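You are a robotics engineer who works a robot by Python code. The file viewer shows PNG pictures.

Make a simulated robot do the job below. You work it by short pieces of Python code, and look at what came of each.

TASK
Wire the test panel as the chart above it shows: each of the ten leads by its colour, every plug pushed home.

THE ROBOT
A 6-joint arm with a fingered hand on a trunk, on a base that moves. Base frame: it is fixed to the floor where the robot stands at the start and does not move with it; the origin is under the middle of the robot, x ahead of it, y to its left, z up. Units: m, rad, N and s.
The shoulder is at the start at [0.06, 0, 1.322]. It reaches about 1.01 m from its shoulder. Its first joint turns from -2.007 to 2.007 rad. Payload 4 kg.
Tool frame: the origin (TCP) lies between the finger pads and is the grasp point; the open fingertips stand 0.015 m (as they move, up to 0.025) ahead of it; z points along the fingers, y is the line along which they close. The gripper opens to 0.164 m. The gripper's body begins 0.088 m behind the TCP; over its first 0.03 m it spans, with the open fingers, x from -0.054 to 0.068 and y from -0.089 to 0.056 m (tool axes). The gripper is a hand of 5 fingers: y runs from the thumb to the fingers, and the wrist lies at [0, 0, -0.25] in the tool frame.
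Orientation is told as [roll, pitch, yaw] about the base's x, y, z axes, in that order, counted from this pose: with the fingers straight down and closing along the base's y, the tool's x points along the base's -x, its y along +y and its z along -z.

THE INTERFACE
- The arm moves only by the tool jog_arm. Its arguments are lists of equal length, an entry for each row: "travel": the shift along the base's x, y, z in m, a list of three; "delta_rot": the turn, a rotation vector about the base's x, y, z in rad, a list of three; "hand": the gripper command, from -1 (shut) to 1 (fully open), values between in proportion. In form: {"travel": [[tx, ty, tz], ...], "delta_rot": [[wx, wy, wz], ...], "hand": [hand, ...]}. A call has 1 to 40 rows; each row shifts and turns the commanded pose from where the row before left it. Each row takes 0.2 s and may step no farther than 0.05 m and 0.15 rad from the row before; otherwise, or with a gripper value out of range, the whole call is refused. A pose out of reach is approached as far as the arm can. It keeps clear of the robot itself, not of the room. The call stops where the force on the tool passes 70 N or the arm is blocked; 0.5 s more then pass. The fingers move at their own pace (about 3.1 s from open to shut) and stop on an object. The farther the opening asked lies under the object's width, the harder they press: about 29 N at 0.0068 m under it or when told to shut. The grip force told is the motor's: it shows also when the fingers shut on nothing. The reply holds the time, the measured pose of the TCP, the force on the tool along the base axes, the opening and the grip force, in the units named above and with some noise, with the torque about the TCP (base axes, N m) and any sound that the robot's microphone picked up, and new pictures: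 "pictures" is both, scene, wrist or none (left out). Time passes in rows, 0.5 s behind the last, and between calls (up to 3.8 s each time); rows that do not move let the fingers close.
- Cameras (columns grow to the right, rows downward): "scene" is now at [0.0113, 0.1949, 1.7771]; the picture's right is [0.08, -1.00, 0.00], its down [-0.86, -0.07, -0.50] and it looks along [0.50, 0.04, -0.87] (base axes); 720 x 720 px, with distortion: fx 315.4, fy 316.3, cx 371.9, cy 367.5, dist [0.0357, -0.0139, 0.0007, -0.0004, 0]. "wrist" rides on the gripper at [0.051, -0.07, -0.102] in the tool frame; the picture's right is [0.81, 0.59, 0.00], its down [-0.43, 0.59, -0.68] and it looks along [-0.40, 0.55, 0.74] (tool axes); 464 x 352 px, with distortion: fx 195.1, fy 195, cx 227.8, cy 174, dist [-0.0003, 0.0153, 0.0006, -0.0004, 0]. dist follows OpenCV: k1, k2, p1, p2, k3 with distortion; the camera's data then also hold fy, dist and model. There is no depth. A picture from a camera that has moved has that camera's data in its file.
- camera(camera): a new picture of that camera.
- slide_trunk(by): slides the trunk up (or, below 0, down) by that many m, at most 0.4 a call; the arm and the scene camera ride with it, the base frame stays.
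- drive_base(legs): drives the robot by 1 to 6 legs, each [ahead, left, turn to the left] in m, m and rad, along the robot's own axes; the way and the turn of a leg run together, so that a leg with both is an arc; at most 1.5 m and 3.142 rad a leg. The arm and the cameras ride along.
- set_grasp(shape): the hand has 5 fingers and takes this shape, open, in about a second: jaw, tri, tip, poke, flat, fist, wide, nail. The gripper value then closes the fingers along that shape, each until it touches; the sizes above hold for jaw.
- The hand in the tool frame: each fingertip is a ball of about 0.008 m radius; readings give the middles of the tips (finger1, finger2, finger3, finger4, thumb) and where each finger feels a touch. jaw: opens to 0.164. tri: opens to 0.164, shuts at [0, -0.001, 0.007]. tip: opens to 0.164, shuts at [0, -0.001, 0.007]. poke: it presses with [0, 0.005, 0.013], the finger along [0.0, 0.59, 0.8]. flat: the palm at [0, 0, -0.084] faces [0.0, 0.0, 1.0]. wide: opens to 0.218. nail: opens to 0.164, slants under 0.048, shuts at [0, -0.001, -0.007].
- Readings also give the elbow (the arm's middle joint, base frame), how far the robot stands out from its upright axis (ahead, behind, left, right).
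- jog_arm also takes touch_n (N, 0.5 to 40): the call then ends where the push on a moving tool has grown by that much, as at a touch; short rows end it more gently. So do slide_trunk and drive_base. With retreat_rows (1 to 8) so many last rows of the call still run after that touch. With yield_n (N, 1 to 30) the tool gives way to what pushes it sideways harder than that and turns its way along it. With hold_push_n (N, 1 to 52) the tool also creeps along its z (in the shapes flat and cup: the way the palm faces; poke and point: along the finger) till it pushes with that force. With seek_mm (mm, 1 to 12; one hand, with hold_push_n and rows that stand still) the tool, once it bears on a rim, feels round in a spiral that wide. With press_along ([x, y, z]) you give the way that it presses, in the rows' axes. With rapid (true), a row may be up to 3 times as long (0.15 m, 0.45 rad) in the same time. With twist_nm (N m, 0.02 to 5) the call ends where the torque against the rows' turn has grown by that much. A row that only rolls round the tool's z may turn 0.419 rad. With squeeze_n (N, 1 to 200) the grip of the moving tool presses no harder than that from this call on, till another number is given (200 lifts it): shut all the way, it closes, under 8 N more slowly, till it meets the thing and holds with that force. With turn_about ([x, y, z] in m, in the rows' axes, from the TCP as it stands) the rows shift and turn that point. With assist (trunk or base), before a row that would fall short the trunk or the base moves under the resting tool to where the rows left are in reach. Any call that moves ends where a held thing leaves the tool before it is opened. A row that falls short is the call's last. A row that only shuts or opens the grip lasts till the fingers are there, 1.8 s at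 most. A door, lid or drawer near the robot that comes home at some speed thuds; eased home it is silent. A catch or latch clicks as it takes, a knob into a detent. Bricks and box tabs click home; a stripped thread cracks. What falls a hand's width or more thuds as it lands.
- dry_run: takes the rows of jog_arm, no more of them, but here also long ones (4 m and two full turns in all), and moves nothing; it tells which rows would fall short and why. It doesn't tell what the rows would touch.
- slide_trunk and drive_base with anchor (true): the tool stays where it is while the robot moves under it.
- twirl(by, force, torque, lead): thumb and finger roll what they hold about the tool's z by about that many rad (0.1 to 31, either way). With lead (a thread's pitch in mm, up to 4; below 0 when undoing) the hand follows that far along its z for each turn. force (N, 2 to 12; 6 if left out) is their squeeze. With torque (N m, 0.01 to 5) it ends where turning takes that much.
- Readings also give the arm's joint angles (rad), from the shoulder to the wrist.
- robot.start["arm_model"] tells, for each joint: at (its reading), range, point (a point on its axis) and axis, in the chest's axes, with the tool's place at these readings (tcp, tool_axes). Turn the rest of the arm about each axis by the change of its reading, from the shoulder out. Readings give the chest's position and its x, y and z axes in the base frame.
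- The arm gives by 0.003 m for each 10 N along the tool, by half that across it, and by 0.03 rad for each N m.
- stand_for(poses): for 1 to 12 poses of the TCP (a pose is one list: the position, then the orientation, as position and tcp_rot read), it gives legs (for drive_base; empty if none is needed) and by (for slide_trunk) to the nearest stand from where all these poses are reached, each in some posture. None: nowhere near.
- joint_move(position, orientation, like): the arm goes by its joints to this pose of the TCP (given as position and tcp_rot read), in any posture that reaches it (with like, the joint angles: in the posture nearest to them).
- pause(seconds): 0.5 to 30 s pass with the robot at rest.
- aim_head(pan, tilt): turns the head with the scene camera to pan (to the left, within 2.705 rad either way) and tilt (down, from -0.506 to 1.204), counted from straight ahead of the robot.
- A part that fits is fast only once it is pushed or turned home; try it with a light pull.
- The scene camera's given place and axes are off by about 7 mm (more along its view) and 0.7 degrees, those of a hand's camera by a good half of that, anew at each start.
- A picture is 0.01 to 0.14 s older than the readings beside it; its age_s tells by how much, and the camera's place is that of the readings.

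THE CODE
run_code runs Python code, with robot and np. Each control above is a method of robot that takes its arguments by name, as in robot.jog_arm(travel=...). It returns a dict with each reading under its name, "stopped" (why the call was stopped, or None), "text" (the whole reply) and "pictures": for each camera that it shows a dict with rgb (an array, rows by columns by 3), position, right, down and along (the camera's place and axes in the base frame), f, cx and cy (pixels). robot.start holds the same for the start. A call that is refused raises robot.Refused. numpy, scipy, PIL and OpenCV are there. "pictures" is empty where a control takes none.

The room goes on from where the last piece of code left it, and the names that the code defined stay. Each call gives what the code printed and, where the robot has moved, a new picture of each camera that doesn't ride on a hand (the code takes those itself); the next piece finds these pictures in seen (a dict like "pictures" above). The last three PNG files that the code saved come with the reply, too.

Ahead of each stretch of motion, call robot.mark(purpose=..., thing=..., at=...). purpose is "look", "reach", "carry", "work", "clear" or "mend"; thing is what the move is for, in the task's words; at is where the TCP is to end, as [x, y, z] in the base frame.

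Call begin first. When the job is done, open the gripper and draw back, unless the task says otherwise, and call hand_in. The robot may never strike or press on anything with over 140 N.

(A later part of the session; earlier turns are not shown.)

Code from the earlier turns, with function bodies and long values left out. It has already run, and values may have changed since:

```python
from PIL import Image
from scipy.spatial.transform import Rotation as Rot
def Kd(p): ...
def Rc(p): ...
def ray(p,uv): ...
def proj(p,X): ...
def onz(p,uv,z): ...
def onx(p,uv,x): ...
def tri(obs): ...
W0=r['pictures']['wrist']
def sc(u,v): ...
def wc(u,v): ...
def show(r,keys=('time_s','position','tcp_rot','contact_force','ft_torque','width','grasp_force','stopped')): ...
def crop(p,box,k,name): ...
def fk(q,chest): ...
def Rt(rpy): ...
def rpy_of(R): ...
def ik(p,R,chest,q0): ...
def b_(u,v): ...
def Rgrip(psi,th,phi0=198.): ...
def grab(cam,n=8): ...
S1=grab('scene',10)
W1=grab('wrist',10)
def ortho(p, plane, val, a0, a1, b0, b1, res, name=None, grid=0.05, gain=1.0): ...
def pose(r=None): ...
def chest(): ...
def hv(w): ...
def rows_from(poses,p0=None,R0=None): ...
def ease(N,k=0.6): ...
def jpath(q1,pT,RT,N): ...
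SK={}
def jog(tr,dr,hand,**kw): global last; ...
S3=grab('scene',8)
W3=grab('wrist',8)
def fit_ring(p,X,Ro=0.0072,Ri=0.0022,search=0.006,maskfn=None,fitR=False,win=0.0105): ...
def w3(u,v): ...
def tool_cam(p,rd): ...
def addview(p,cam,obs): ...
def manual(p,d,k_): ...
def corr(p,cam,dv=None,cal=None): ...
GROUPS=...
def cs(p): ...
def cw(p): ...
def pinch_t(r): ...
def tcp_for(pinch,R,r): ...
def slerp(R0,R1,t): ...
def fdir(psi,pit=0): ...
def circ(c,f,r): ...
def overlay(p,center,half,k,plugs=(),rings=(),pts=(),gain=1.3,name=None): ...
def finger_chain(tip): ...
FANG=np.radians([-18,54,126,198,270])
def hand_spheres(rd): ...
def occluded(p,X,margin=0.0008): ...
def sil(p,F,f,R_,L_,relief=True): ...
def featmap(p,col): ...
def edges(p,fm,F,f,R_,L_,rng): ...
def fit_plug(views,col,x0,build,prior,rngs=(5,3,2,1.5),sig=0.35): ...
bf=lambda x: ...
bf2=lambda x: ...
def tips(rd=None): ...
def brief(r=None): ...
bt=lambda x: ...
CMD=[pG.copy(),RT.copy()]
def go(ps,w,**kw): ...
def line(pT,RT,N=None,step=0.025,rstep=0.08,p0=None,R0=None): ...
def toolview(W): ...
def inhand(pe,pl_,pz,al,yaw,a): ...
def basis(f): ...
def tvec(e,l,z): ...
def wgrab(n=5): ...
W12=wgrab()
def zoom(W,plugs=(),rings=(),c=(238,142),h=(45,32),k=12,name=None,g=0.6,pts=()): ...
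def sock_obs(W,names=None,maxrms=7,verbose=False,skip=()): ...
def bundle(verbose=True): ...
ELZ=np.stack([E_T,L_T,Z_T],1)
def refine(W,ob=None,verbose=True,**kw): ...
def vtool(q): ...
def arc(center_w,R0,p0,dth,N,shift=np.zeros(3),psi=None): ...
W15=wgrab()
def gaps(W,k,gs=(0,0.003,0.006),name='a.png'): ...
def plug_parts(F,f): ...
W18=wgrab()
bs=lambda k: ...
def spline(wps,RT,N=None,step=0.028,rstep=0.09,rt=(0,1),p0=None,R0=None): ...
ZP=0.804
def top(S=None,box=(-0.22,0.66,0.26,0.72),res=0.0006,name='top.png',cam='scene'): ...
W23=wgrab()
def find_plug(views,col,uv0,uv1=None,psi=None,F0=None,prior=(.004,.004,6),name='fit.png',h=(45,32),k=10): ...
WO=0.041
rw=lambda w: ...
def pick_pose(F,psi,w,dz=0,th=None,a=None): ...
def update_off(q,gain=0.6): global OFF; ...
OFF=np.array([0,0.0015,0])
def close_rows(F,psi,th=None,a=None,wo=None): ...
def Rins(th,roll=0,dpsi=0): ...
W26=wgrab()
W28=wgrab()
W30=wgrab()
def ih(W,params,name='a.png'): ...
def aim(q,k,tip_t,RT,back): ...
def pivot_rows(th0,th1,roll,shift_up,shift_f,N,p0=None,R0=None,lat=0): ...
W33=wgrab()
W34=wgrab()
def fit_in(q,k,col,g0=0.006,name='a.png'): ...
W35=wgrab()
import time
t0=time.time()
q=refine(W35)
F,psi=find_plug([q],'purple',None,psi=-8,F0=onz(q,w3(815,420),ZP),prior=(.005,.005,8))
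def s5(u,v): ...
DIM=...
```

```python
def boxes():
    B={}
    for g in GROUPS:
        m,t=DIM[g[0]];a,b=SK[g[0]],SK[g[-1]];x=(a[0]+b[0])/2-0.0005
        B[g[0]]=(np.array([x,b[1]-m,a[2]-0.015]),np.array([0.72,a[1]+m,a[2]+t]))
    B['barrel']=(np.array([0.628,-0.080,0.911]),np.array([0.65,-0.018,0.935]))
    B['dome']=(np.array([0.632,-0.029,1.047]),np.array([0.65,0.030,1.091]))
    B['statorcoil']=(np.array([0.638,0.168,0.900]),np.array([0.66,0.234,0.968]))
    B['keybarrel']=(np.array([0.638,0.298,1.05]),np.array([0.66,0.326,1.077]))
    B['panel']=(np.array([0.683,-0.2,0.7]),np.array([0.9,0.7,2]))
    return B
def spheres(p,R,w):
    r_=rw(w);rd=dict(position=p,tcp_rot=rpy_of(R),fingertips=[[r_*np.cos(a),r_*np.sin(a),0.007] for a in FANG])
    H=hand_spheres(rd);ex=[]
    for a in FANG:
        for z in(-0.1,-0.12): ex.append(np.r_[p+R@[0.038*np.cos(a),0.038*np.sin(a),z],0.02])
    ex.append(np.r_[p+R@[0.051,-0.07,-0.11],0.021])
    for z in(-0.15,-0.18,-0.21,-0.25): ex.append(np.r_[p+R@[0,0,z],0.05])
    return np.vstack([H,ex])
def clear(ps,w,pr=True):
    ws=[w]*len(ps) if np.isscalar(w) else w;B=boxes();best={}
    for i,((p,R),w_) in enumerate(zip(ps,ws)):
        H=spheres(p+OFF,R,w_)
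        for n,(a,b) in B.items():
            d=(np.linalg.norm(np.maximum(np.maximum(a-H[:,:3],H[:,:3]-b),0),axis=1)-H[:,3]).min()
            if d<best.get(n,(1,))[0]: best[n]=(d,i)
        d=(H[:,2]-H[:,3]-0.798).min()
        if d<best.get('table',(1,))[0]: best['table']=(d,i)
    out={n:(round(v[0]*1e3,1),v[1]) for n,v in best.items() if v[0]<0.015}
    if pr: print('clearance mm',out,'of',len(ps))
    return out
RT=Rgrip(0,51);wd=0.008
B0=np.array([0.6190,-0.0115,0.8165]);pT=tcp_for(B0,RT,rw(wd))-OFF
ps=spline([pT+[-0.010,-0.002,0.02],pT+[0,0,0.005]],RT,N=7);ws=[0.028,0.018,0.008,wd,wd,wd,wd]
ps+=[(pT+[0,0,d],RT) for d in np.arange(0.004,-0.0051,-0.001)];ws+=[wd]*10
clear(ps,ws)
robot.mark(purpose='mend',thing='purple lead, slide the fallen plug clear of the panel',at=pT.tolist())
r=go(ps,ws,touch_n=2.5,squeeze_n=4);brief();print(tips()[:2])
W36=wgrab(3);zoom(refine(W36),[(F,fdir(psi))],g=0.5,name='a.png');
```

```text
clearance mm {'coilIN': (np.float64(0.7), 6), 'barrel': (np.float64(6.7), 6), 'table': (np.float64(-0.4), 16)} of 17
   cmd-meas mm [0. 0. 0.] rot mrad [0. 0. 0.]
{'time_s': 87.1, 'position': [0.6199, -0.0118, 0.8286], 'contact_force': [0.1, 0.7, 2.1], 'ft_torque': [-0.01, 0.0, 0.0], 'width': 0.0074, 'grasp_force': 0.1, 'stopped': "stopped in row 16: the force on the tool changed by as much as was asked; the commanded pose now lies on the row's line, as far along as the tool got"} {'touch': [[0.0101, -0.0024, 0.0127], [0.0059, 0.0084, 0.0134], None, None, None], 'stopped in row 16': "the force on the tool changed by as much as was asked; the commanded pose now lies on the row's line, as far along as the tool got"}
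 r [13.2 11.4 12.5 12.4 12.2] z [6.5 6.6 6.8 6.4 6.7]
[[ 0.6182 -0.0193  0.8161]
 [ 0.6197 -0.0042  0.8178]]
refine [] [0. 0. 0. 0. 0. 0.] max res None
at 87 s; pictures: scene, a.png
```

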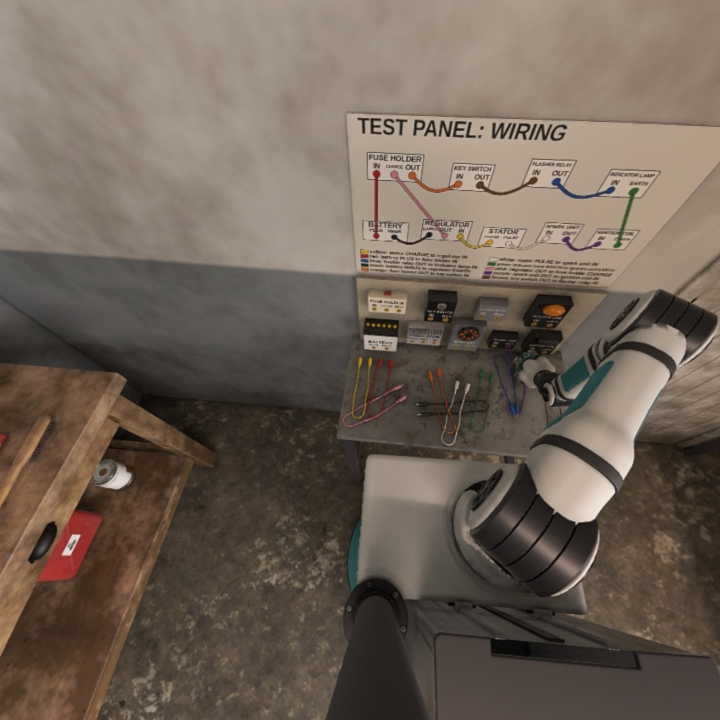

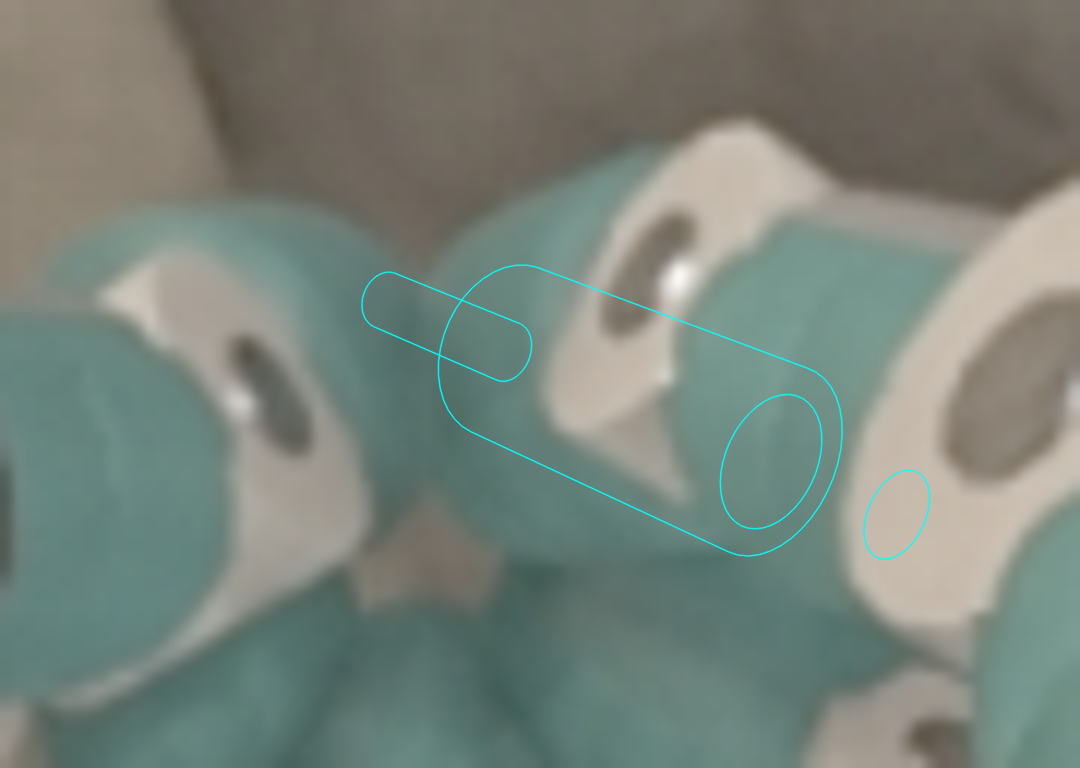

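```python
p1=CMD[0]+[0,0,-0.0007];d=np.array([-0.058,-0.012,0])
ps=[(p1+d*t,RT) for t in ease(9)]
r=go(ps,wd);brief()
Fg=np.array([0.6416-0.058,-0.0235,ZP]);pT,R2=pick_pose(Fg,0,WO,dz=0.012);pT=pT-OFF
ps=[(CMD[0]+[0,0,0.004],RT)]+line(pT,R2,N=4,p0=CMD[0]+[0,0,0.004],R0=RT)
r=go(ps,[wd,0.02,0.03,WO,WO]);brief()
W37=wgrab();q=refine(W37);update_off(q)
F,psi=find_plug([q],'purple',None,psi=0,F0=Fg,prior=(.005,.005,8))
overlay(q,(232,176),(232,176),2,name='a.png');
```

```text
cmd-meas mm [ 0.9 -1.9 -0.2] rot mrad [-4. -2.  1.]
{'time_s': 89.1, 'position': [0.561, -0.0219, 0.8281], 'contact_force': [-0.5, 0.4, 0.4], 'ft_torque': [0.01, 0.0, 0.0], 'width': 0.0079, 'grasp_force': 0.1, 'stopped': None} {}
 r [13.2 12.  13.  12.4 12.2] z [6.5 7.1 7.7 6.4 6.7]
   cmd-meas mm [ 0.9 -0.4  0.5] rot mrad [-5. -4.  4.]
{'time_s': 90.6, 'position': [0.5748, -0.0244, 0.8387], 'contact_force': [-0.3, -0.9, -0.5], 'ft_torque': [0.03, 0.05, 0.04], 'width': 0.0395, 'grasp_force': 0.2, 'stopped': None} {}
 r [27.6 28.8 28.9 28.8 28.2] z [6.4 5.5 5.8 7.  7. ]
refine ['spIN'] [-0.   0.6 -0.2 -0.3 -0.  -0. ] max res 0.5
vis-cmd [ 0.1  0.9 -1.2] OFF [-0.1  1.  -1. ]
plug purple [ 0.5835 -0.0211  0.804 ] -0.6 sd [0.005  0.0003 1.1022] ([10], 0.06)
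at 91 s; pictures: scene, fit.png, a.png
```

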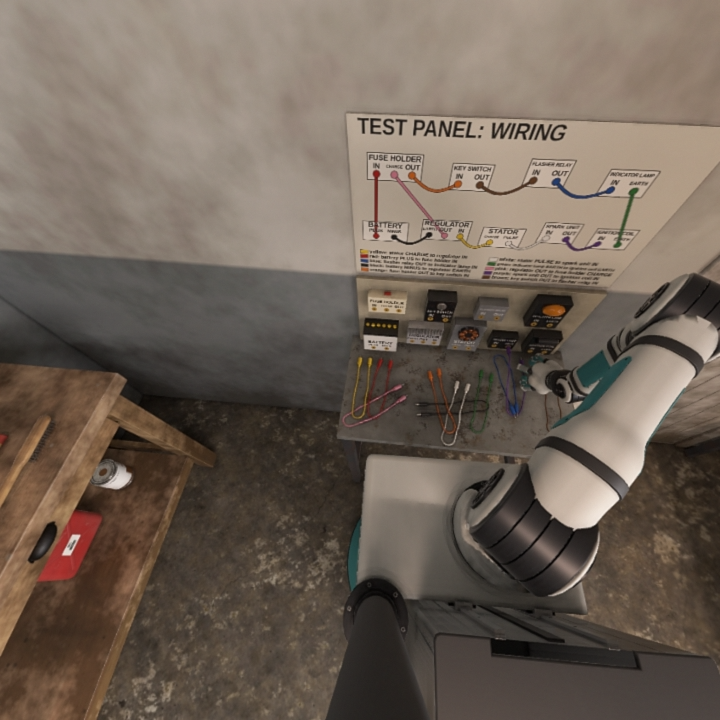

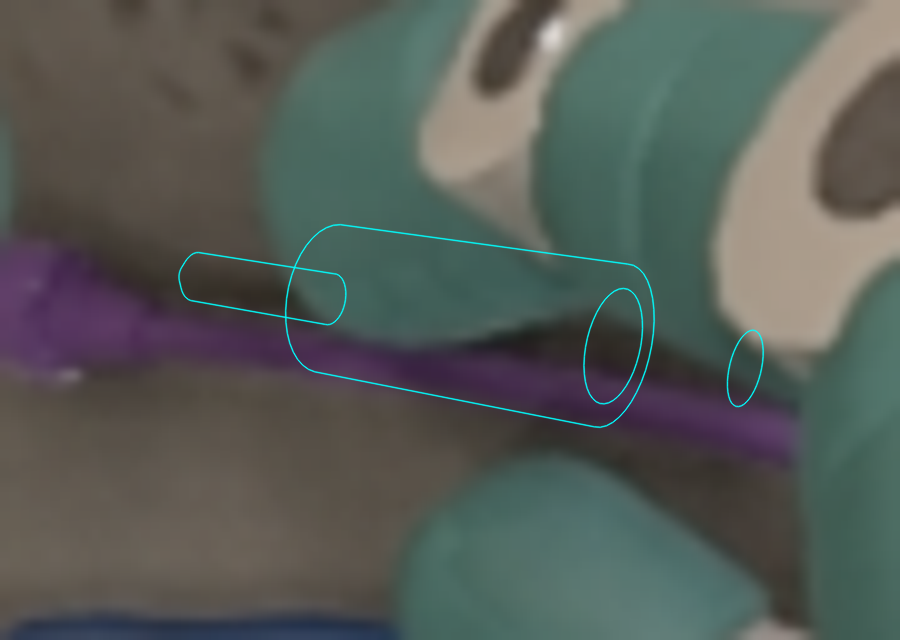

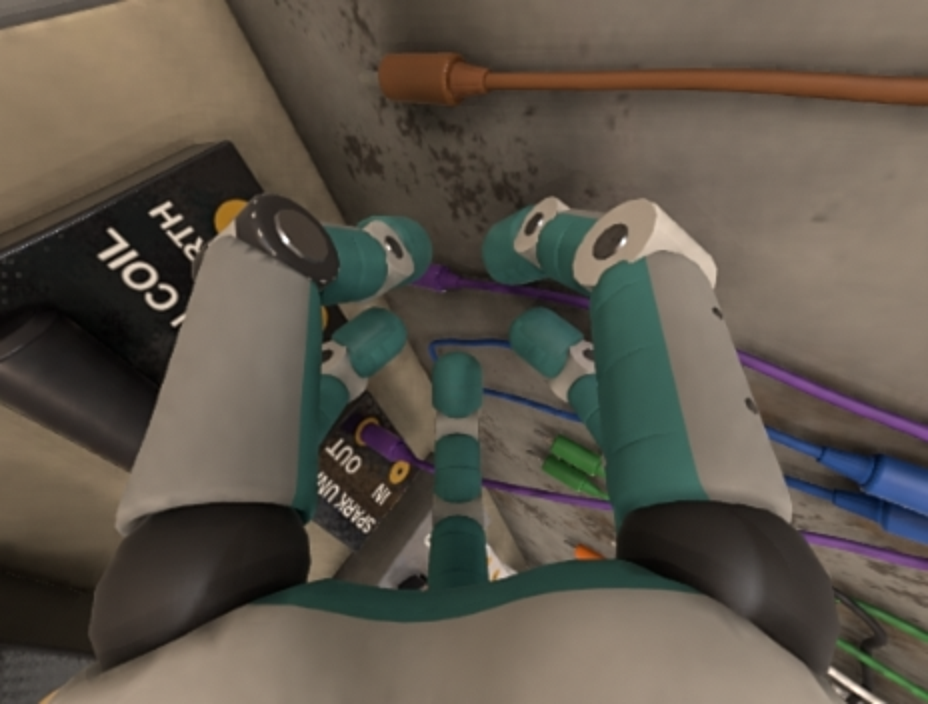

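```python
q=W37['q']
sh=onz(q,(218.5,139.5),ZP);nk=onz(q,(226.5,141.8),ZP);c1=onz(q,(241,144),0.802);print(sh,nk,c1)
F,psi=find_plug([q],'purple',None,psi=2,F0=sh+0.025*fdir(2),prior=(.004,.004,6))
RT=Rgrip(2,46);Bc=F-0.041*fdir(psi);Bc[2]=0.8085;print(Bc)
f_=lambda w,dz=0:(tcp_for(Bc+[0,0,dz],RT,rw(w))-OFF,RT)
ps=line(f_(0.028,0.008)[0],RT,N=4)+[f_(0.028,0.003),f_(0.028,0)]+[f_(w) for w in(0.022,0.016,0.010,0.010)]
ws=[0.034,0.028,0.028,0.028,0.028,0.028,0.022,0.016,0.010,0.010]
clear(ps,ws)
```

```text
[ 0.6198 -0.0132  0.804 ] [ 0.6101 -0.0122  0.804 ] [ 0.5952 -0.0109  0.802 ]
plug purple [ 0.641 -0.015  0.804] -1.3 sd [0.0005 0.0004 0.9837] ([18], 0.11)
[ 0.6    -0.0141  0.8085]
clearance mm {'coilIN': (np.float64(5.0), 3), 'barrel': (np.float64(4.5), 3), 'table': (np.float64(-2.0), 8)} of 10
at 91 s; pictures: fit.png
```

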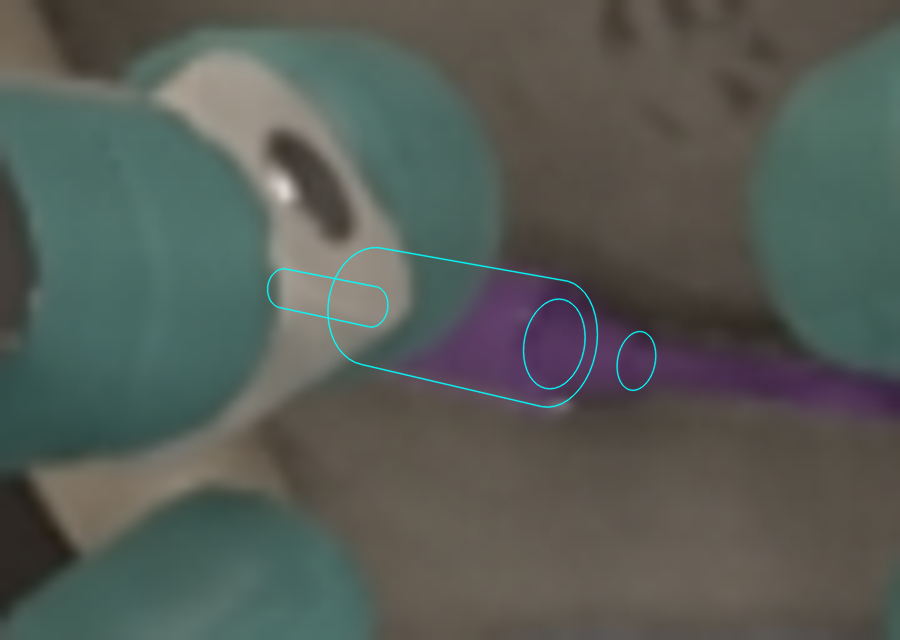

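```python
RT=Rgrip(0,45);Bc=F-0.040*fdir(psi);Bc[2]=0.8082;Bc[1]=-0.013
ps=line(f_(0.028,0.008)[0],RT,N=4)+[f_(0.028,0.003),f_(0.028,0)]+[f_(w) for w in(0.022,0.016,0.010,0.010,0.010)];ws+=[0.010]
clear(ps,ws)
robot.mark(purpose='mend',thing='purple lead, draw the fallen plug clear of the panel',at=(ps[-1][0]-[0.055,0.01,0]).tolist())
r=go(ps,ws,squeeze_n=5);brief();print(tips()[:2],r['fingertips'])
W38=wgrab(3);zoom(refine(W38),[(F,fdir(psi))],g=0.5,name='a.png');
```

```text
clearance mm {'coilIN': (np.float64(3.2), 4), 'barrel': (np.float64(3.6), 3), 'table': (np.float64(-2.0), 8)} of 11
   cmd-meas mm [-0.1 -0.6  0.8] rot mrad [ 2. -7.  4.]
{'time_s': 93.2, 'position': [0.6035, -0.0134, 0.8206], 'contact_force': [-0.2, 0.2, 0.5], 'ft_torque': [-0.03, 0.0, -0.01], 'width': 0.012, 'grasp_force': 0.0, 'stopped': None} {'mean force': [-0.11, -0.16, 0.35]}
 r [14.1 12.8 11.6 11.2 12.6] z [5.8 6.3 5.6 6.6 6.4]
[[ 0.5997 -0.0222  0.8088]
 [ 0.6009 -0.0054  0.8091]] [[0.0132, -0.005, 0.0058], [0.007, 0.0107, 0.0063], [-0.0064, 0.0097, 0.0056], [-0.0104, -0.0041, 0.0066], [-0.0006, -0.0126, 0.0064]]
refine ['coilE'] [-0.6  0.3 -0.2 -0.1 -0.2 -0.1] max res 0.2
at 93 s; pictures: scene, a.png
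```

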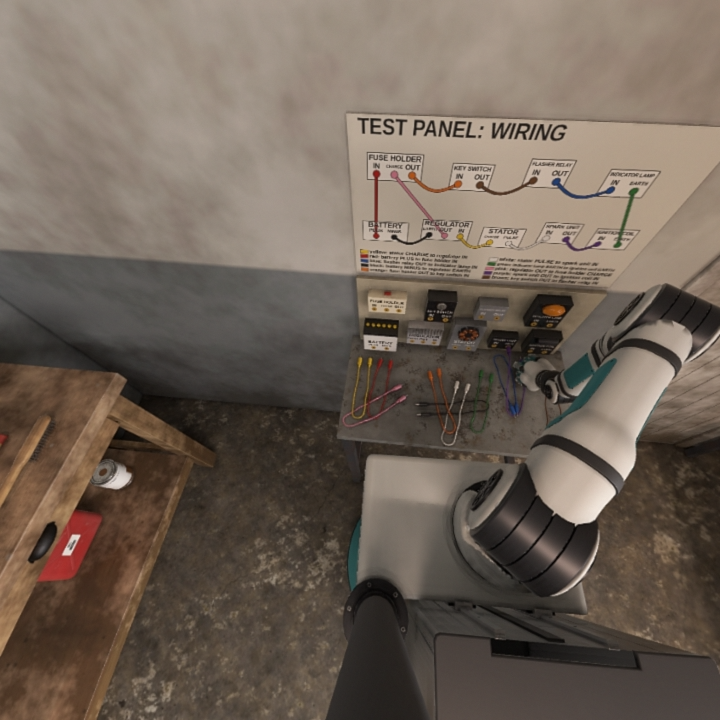

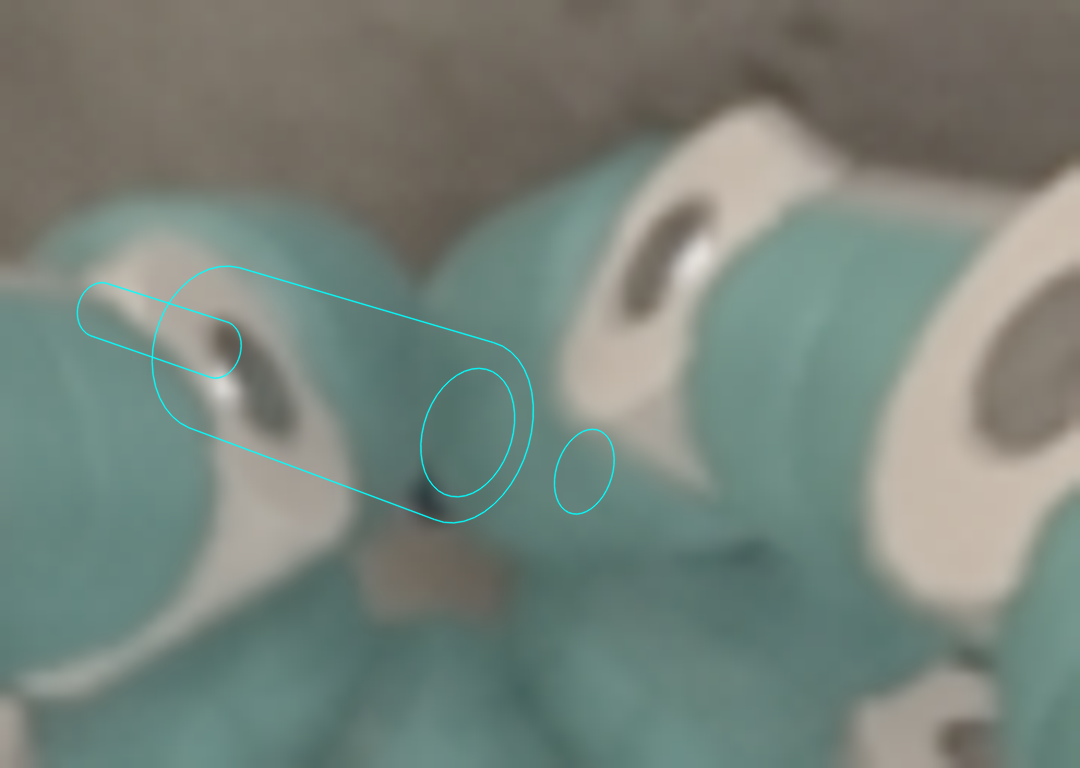

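```python
p1=CMD[0].copy()
r=go([(p1-[0.0004*i,0,0.0008*i],RT) for i in range(1,9)],0.010,touch_n=4);brief();print(tips()[:2],r['fingertips'])
p1=CMD[0].copy()
r=go([(p1-[0.0008,0,0.0008],RT),(p1-[0.0015,0,0.0015],RT),(p1-[0.0015,0,0.0015],RT),(p1-[0.0015,0,0.0015],RT)],0.005);brief();print(tips()[:2],r['fingertips'])
```

```text
cmd-meas mm [0. 0. 0.] rot mrad [ 2. -7.  4.]
{'time_s': 94.6, 'position': [0.6038, -0.0136, 0.8203], 'contact_force': [-1.1, -1.3, 1.9], 'ft_torque': [0.0, 0.0, -0.01], 'width': 0.0095, 'grasp_force': 0.1, 'stopped': "stopped in row 4: the force on the tool changed by as much as was asked; the commanded pose now lies on the row's line, as far along as the tool got"} {'touch': [[0.0139, -0.0024, 0.011], [0.0129, 0.011, 0.0113], None, None, None], 'stopped in row 4': "the force on the tool changed by as much as was asked; the commanded pose now lies on the row's line, as far along as the tool got"}
 r [12.4 13.  12.5 12.2 14. ] z [6.8 6.9 7.2 7.6 7.3]
[[ 0.6016 -0.0213  0.8087]
 [ 0.6016 -0.0053  0.8084]] [[0.0116, -0.0043, 0.0068], [0.0069, 0.011, 0.0069], [-0.0071, 0.0103, 0.0072], [-0.0115, -0.0041, 0.0076], [-0.0002, -0.014, 0.0073]]
   cmd-meas mm [-1.3 -0.3  0. ] rot mrad [ 2. -7.  4.]
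{'time_s': 95.7, 'position': [0.6036, -0.0133, 0.8188], 'contact_force': [0.4, 1.0, 0.0], 'ft_torque': [-0.01, 0.0, -0.01], 'width': 0.0093, 'grasp_force': 5.5, 'stopped': None} {'mean force': [-0.12, 0.06, 0.51]}
 r [11.  11.5 10.4  9.5 11.2] z [6.  5.6 5.2 5.8 6.4]
[[ 0.6017 -0.0203  0.8085]
 [ 0.601  -0.0064  0.8083]] [[0.0103, -0.004, 0.006], [0.0067, 0.0094, 0.0056], [-0.0059, 0.0086, 0.0052], [-0.0092, -0.0025, 0.0058], [-0.0005, -0.0112, 0.0064]]
at 96 s; pictures: scene
```

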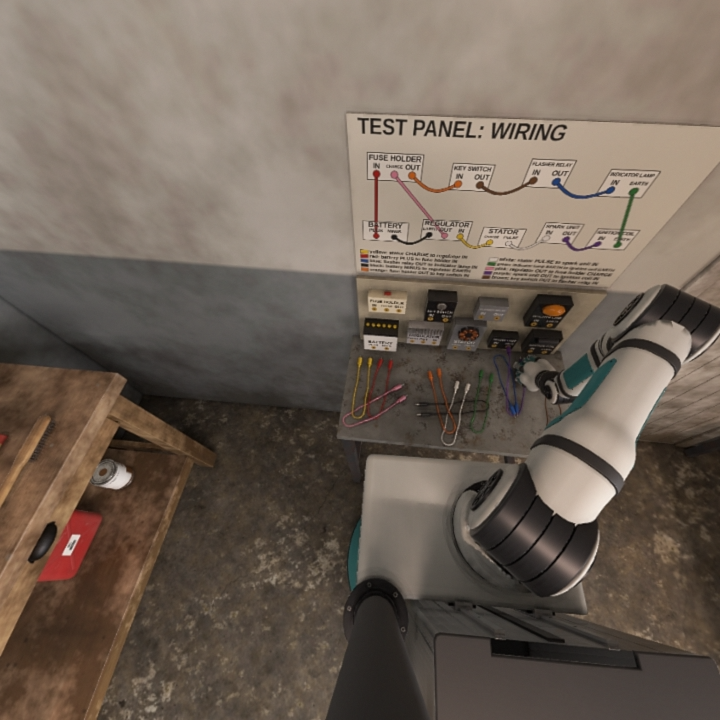

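```python
W39=wgrab(3);p1=CMD[0].copy()
r=go([(p1+np.array([-0.018,-0.003,0])*t+[0,0,-0.0005],RT) for t in ease(4)],0.005);brief();print(tips()[:2])
W40=wgrab(3)
Image.fromarray(np.hstack([zoom(toolview(W),k=10,c=(235,150),h=(35,24),g=0.5) for W in (W39,W40)])).save('a.png')
Image.fromarray(np.hstack([W['rgb'] for W in (W39,W40)])).resize((1392,528)).save('b.png')
```

```text
cmd-meas mm [ 1.2 -0.5 -0.5] rot mrad [-1. -4.  3.]
{'time_s': 97.0, 'position': [0.5831, -0.0161, 0.8188], 'contact_force': [0.1, -0.5, 1.2], 'ft_torque': [-0.01, -0.02, -0.01], 'width': 0.0088, 'grasp_force': 5.0, 'stopped': None} {}
 r [11.  11.5 11.1  9.5 11.2] z [6.  5.6 6.1 5.8 6.4]
[[ 0.5812 -0.0231  0.8085]
 [ 0.5805 -0.0092  0.8083]]
at 97 s; pictures: scene, a.png, b.png
```

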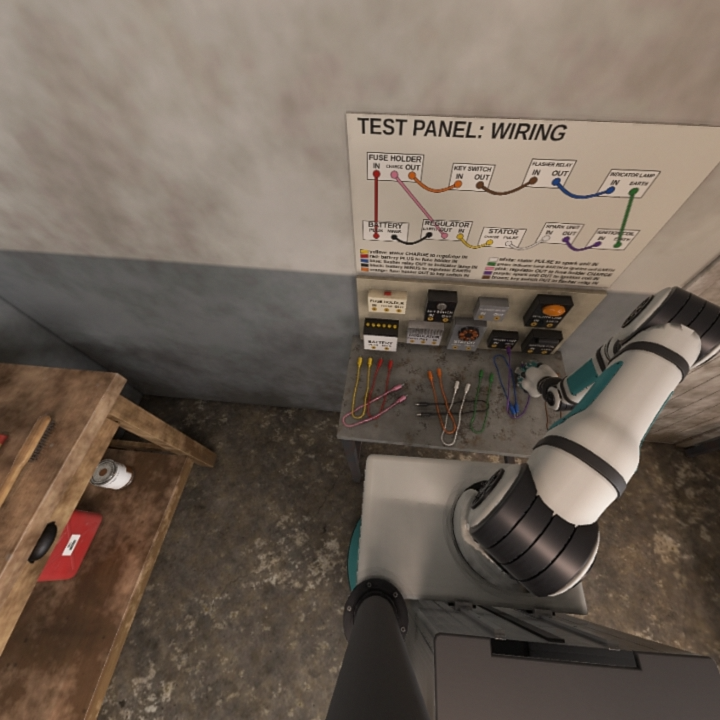

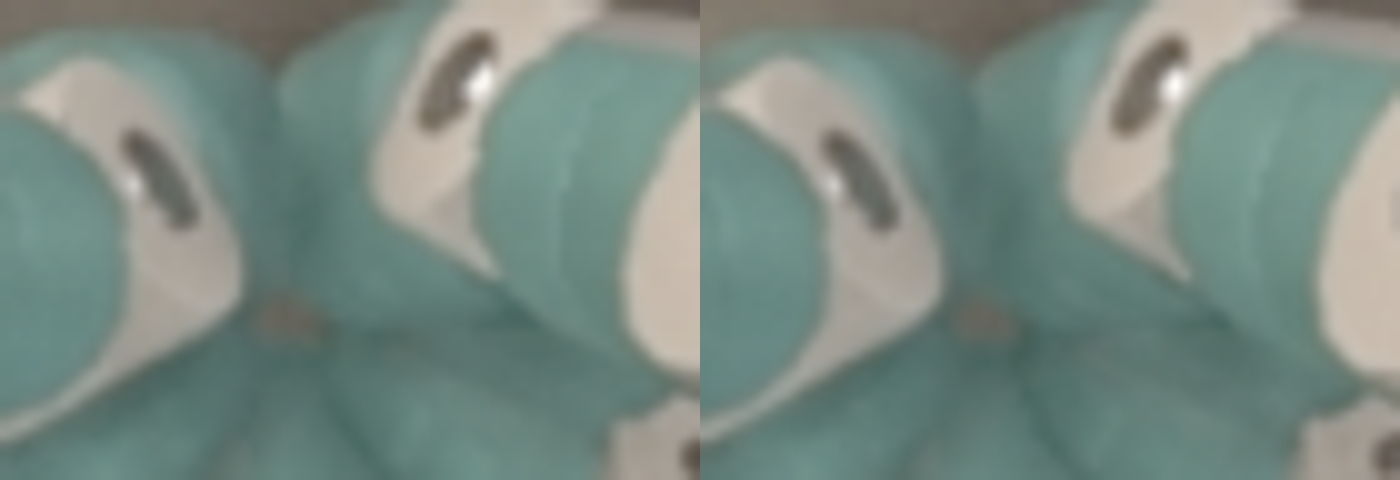

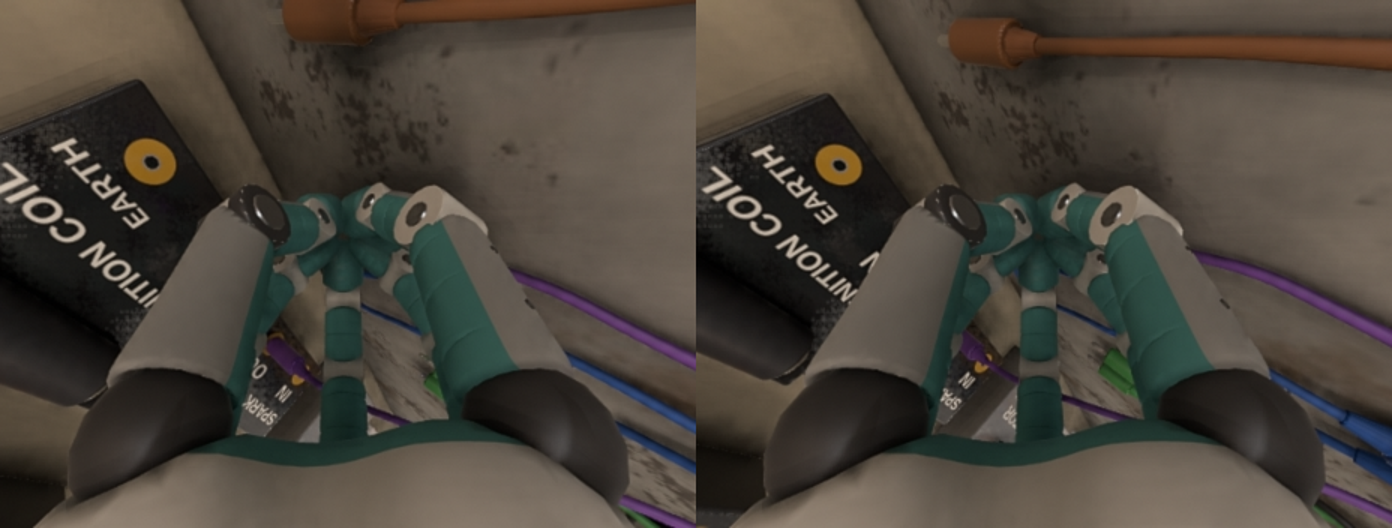

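```python
p1=CMD[0].copy()
ps=[(p1+np.array([-0.042,-0.008,0])*t,RT) for t in ease(6)];p2=ps[-1][0]
Fg=np.array([0.641-0.060,-0.025,ZP]);pT,R2=pick_pose(Fg,0,WO,dz=0.012);pT=pT-OFF
ps+=[(p2+[0,0,0.003],RT),(p2+[0.002,0,0.010],RT)]+line(pT,R2,N=4,p0=p2+[0.002,0,0.010],R0=RT)
r=go(ps,[0.005]*6+[0.016,0.026,0.034,WO,WO,WO]);brief()
W41=wgrab();q=refine(W41);update_off(q)
F,psi=find_plug([q],'purple',None,psi=0,F0=Fg,prior=(.005,.005,8))
overlay(q,(232,176),(232,176),2,name='a.png');
```

```text
cmd-meas mm [ 2.4 -1.5 -1.8] rot mrad [-3. -3.  6.]
{'time_s': 99.7, 'position': [0.5705, -0.0245, 0.8414], 'contact_force': [-0.5, 0.0, -1.0], 'ft_torque': [-0.01, -0.02, -0.03], 'width': 0.0412, 'grasp_force': 0.0, 'stopped': None} {}
 r [28.3 27.7 28.5 29.1 28.2] z [7.  5.6 5.4 6.1 6.3]
refine ['spIN'] [-0.4  0.3 -0.1 -0.2 -0.2  0. ] max res 0.3
vis-cmd [-1.7  0.4  1.4] OFF [-1.   0.7  0.5]
plug purple [ 0.5794 -0.0251  0.804 ] 2.5 sd [0.0009 0.0024 6.7464] ([3], 0.15)
at 100 s; pictures: scene, fit.png, a.png
```

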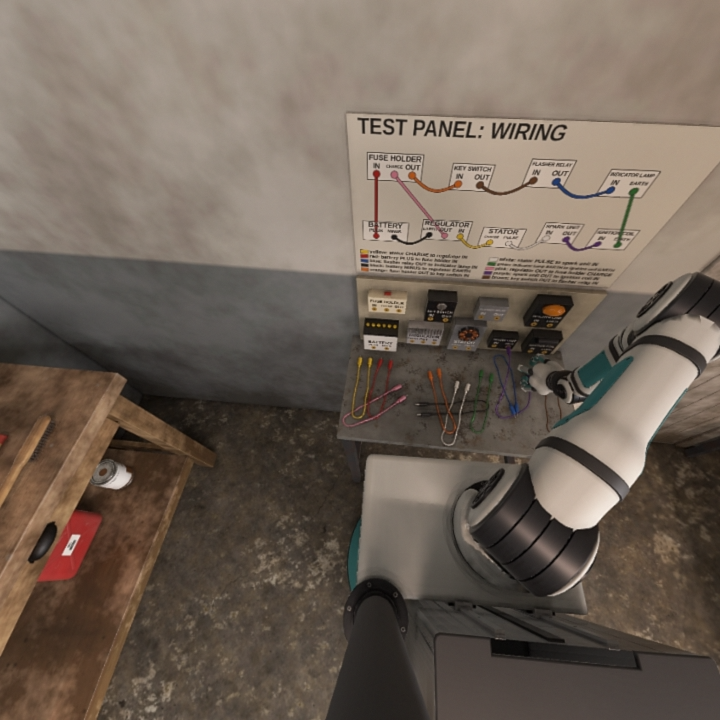

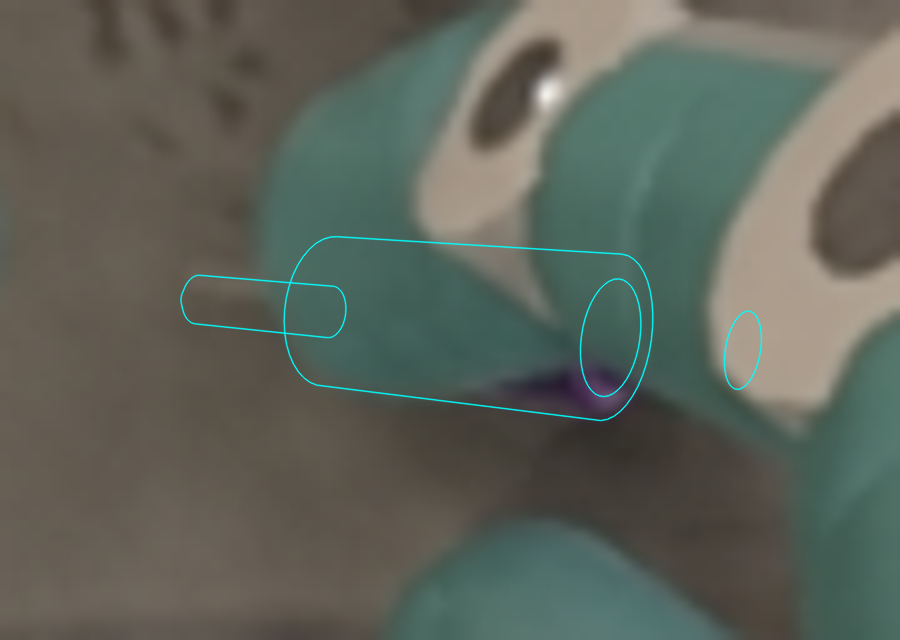

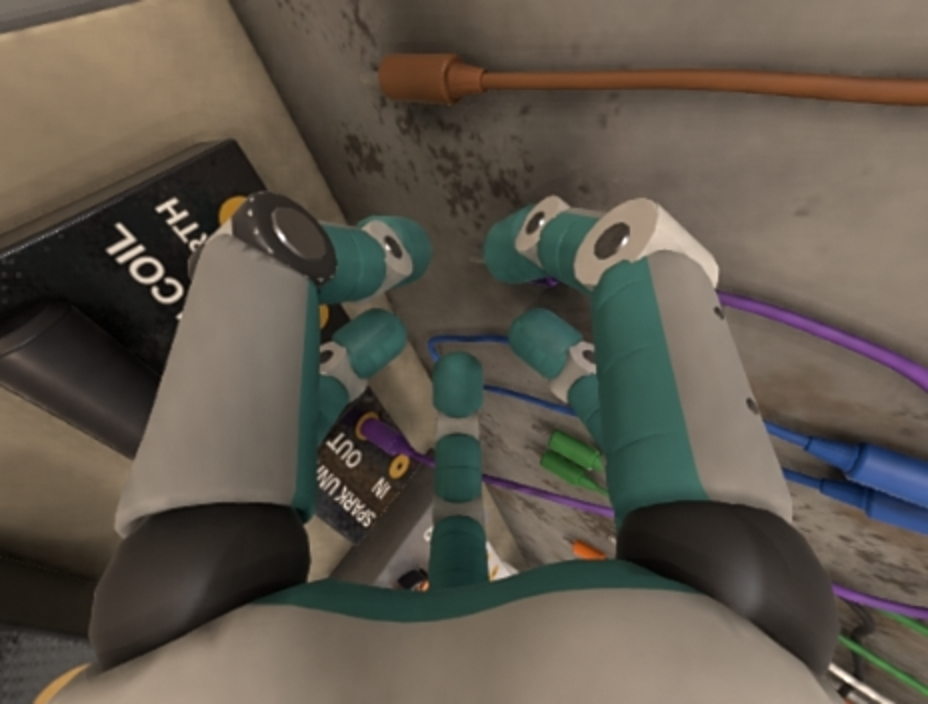

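```python
q=W41['q'];V=dict(q,rgbf=np.clip((q['rgbf']-40)*3,0,255))
c=np.round(proj(q,F-0.012*fdir(psi)));print(c)
Image.fromarray(np.hstack([overlay(V,c,(40,28),9,gain=1),overlay(V,c,(40,28),9,[(np.array([0.5794,-0.0283,ZP]),fdir(-3))],gain=1)])).save('a.png')
```

```text
[261. 134.]
at 100 s; pictures: a.png
```

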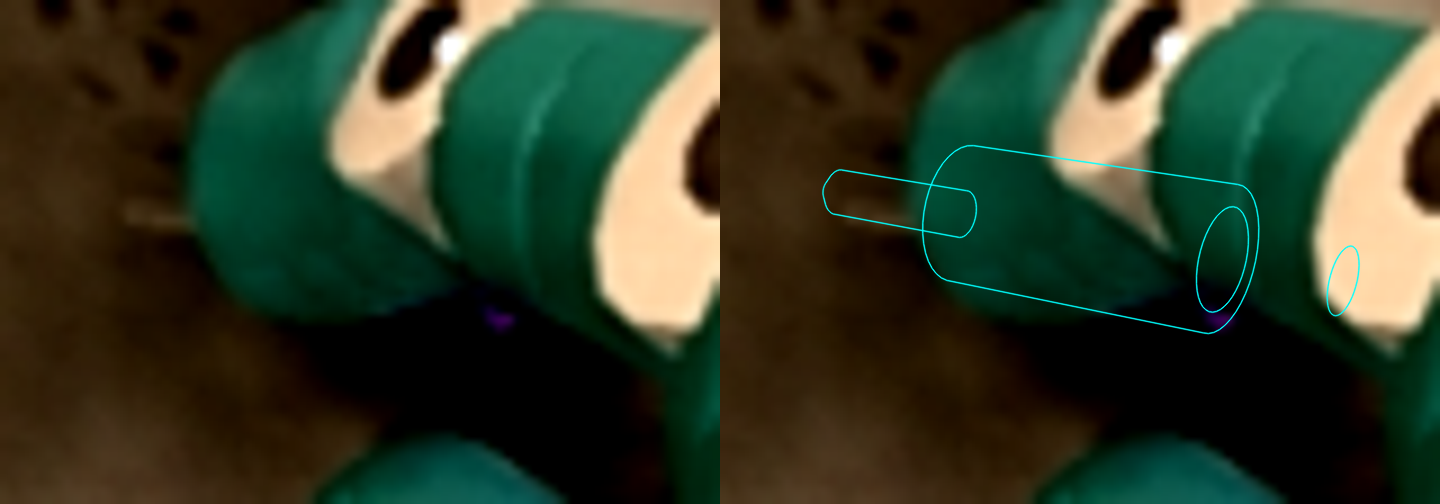

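```python
F=np.array([0.5790,-0.0278,ZP]);psi=-2;THP=42;APIN=0.020
pT,RT=pick_pose(F,psi,WO,0);pT=pT-OFF
robot.mark(purpose='reach',thing='purple lead, second plug',at=pT.tolist())
ps=line(pT+[0,0,0.005],RT,N=2)+[(pT+[0,0,d],RT) for d in np.arange(0.004,-0.0051,-0.001)]
r=go(ps,WO,touch_n=3,squeeze_n=4);brief();print(tips()[:2],CMD[0]-pT)
W42=wgrab(3);q=refine(W42);F2,psi2=find_plug([q],'purple',None,psi=psi,F0=F,prior=(.003,.003,5))
P,R=vtool(q);print('front in tool',(R.T@(F2-P))@ELZ*1e3,P-CMD[0])
```

```text
cmd-meas mm [0. 0. 0.] rot mrad [0. 0. 0.]
{'time_s': 102.1, 'position': [0.571, -0.0269, 0.8279], 'contact_force': [-0.6, 0.5, 3.0], 'ft_torque': [-0.02, 0.04, 0.01], 'width': 0.0413, 'grasp_force': 0.0, 'stopped': "stopped in row 9: the force on the tool changed by as much as was asked; the commanded pose now lies on the row's line, as far along as the tool got"} {'touch': [[0.0342, -0.0071, 0.0107], [0.0238, 0.0244, 0.011], None, None, None], 'stopped in row 9': "the force on the tool changed by as much as was asked; the commanded pose now lies on the row's line, as far along as the tool got"}
 r [27.9 26.9 28.4 28.6 28.2] z [6.1 6.1 6.8 6.7 6.3]
[[ 0.558  -0.0435  0.8086]
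 [ 0.5598 -0.01    0.8092]] [-0.0013  0.0013  0.0011]
refine [] [0. 0. 0. 0. 0. 0.] max res None
plug purple [ 0.5792 -0.0298  0.804 ] -2.4 sd [0.0002 0.0002 0.4035] ([27], 0.1)
front in tool [-10.4816  -1.1146  20.3027] [ 0.0026 -0.0017 -0.0018]
at 102 s; pictures: scene, fit.png
```

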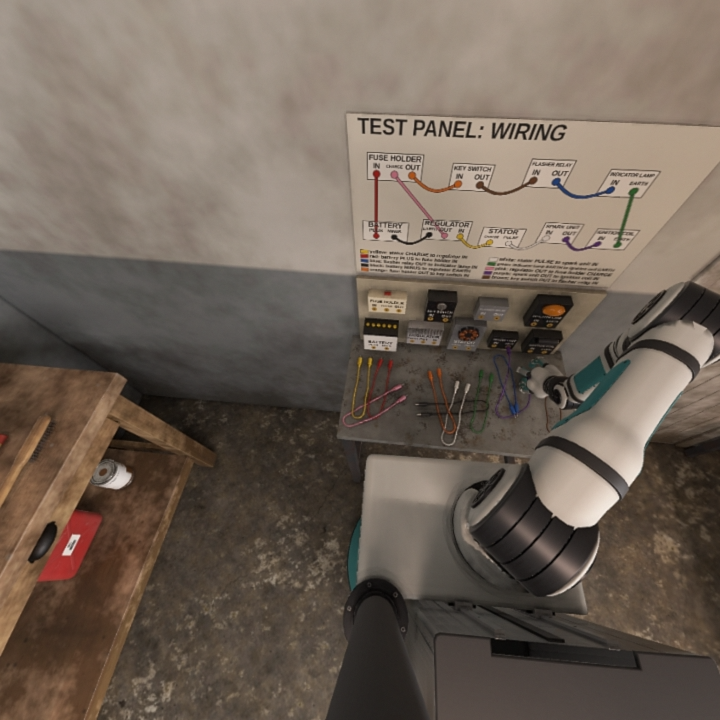

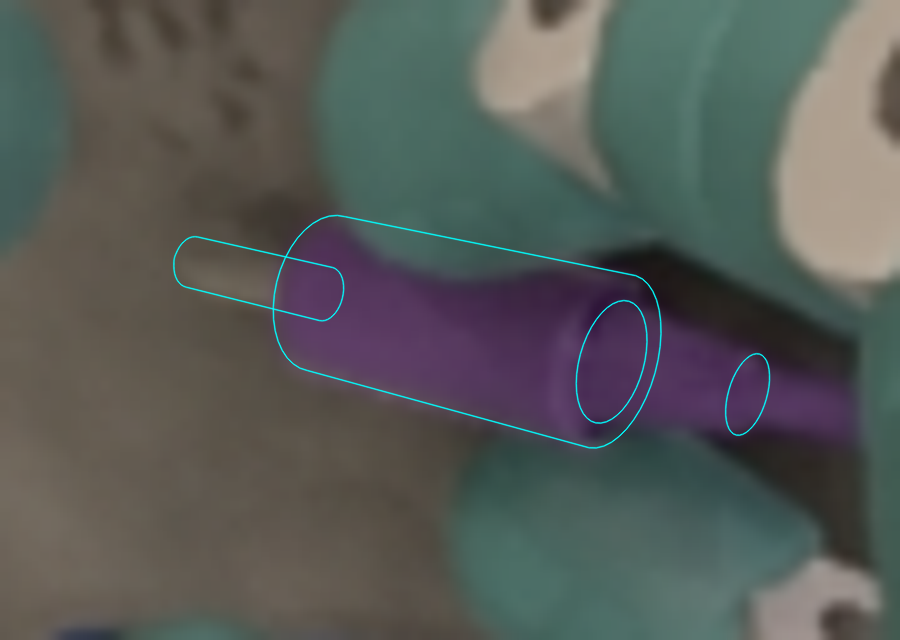

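```python
def go(ps,w,**kw):
    tr,dr=rows_from(ps,*CMD)
    h=[hv(w)]*len(tr) if np.isscalar(w) else [hv(x) for x in w]
    start=(CMD[0].copy(),CMD[1].copy())
    r=jog(tr,dr,h,**kw)
    if 'hold_push_n' in kw or 'yield_n' in kw:
        CMD[0]=np.array(r['position'])-OFF;CMD[1]=ps[-1][1].copy()
    elif r['stopped']:
        al=[start]+list(ps);m=np.array(r['position'])-OFF;best=None
        import re;mm=re.search(r'row (\d+)',r['stopped']);n=int(mm.group(1)) if mm else len(ps)
        for (a,Ra),(b,Rb) in list(zip(al[:-1],al[1:]))[max(0,n-3):n]:
            t=np.clip((m-a)@(b-a)/max((b-a)@(b-a),1e-12),0,1);x=a+t*(b-a);d=np.linalg.norm(x-m)
            if best is None or d<=best[0]: best=(d,x,slerp(Ra,Rb,t))
        CMD[0],CMD[1]=best[1],best[2]
    else:
        CMD[0]=ps[-1][0].copy();CMD[1]=ps[-1][1].copy()
    print('   cmd-meas mm',np.round((CMD[0]-r['position'])*1e3,1),'rot mrad',np.round(Rot.from_matrix(CMD[1]@Rt(r['tcp_rot']).T).as_rotvec()*1e3,0))
    return r
CMD[0]=np.r_[pT[:2],0.8265];CMD[1]=RT
p1=CMD[0].copy();fw=fdir(psi);lf=np.cross([0,0,1.],fw)
def follow(w,w0=WO): return RT@(pinch_t(rw(w0))-pinch_t(rw(w)))
ws=[0.037,0.033,0.029,0.025,0.025,0.025]
ps=[(p1+follow(w)-0.002*fw*min(1,(i+1)/2)-0.001*lf*min(1,(i+1)/2),RT) for i,w in enumerate(ws)]
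r=go(ps,ws);brief();print(tips()[:2],r['fingertips'])
W43=wgrab(3)
p1=CMD[0].copy();ws=[0.021,0.017,0.017,0.017,0.017]
r=go([(p1+follow(w,0.025)*0.8,RT) for w in ws],ws);brief();print(tips()[:2],r['fingertips'])
W44=wgrab(3)
Image.fromarray(np.hstack([zoom(toolview(W),k=10,c=(243,146),h=(35,24),g=0.5) for W in (W43,W44)])).save('a.png')
```

```text
cmd-meas mm [ 1.2 -0.6 -1.2] rot mrad [-2. -3.  0.]
{'time_s': 103.6, 'position': [0.5643, -0.0284, 0.8234], 'contact_force': [0.2, 0.4, 0.1], 'ft_torque': [-0.02, 0.0, -0.02], 'width': 0.027, 'grasp_force': 4.2, 'stopped': None} {'mean force': [0.36, -0.01, 0.61], 'touch': [[0.0162, -0.0009, 0.007], [0.0125, 0.0092, 0.0056], None, None, None]}
 r [18.2 16.8 16.4 17.  18.6] z [4.1 5.3 3.6 4.2 4.8]
[[ 0.5564 -0.0401  0.8112]
 [ 0.5591 -0.0167  0.8113]] [[0.0167, -0.0072, 0.0041], [0.0081, 0.0147, 0.0053], [-0.0102, 0.0128, 0.0036], [-0.0163, -0.0049, 0.0042], [0.0, -0.0186, 0.0048]]
   cmd-meas mm [ 0.9 -0.9 -1.6] rot mrad [-2. -3.  0.]
{'time_s': 105.0, 'position': [0.5626, -0.028, 0.822], 'contact_force': [0.0, -0.6, -0.6], 'ft_torque': [-0.01, 0.0, 0.01], 'width': 0.0195, 'grasp_force': 4.2, 'stopped': None} {'mean force': [0.09, -0.37, 0.02], 'touch': [[0.0129, -0.0021, 0.0062], [0.008, 0.0096, 0.0067], None, None, None]}
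 r [15.8 13.1 13.4 12.6 14. ] z [5.2 6.3 4.3 3.6 4.7]
[[ 0.5574 -0.0391  0.8107]
 [ 0.5605 -0.0183  0.8114]] [[0.014, -0.0073, 0.0052], [0.0055, 0.0119, 0.0063], [-0.0085, 0.0103, 0.0043], [-0.0118, -0.0045, 0.0036], [-0.0003, -0.014, 0.0047]]
at 105 s; pictures: scene, a.png
```

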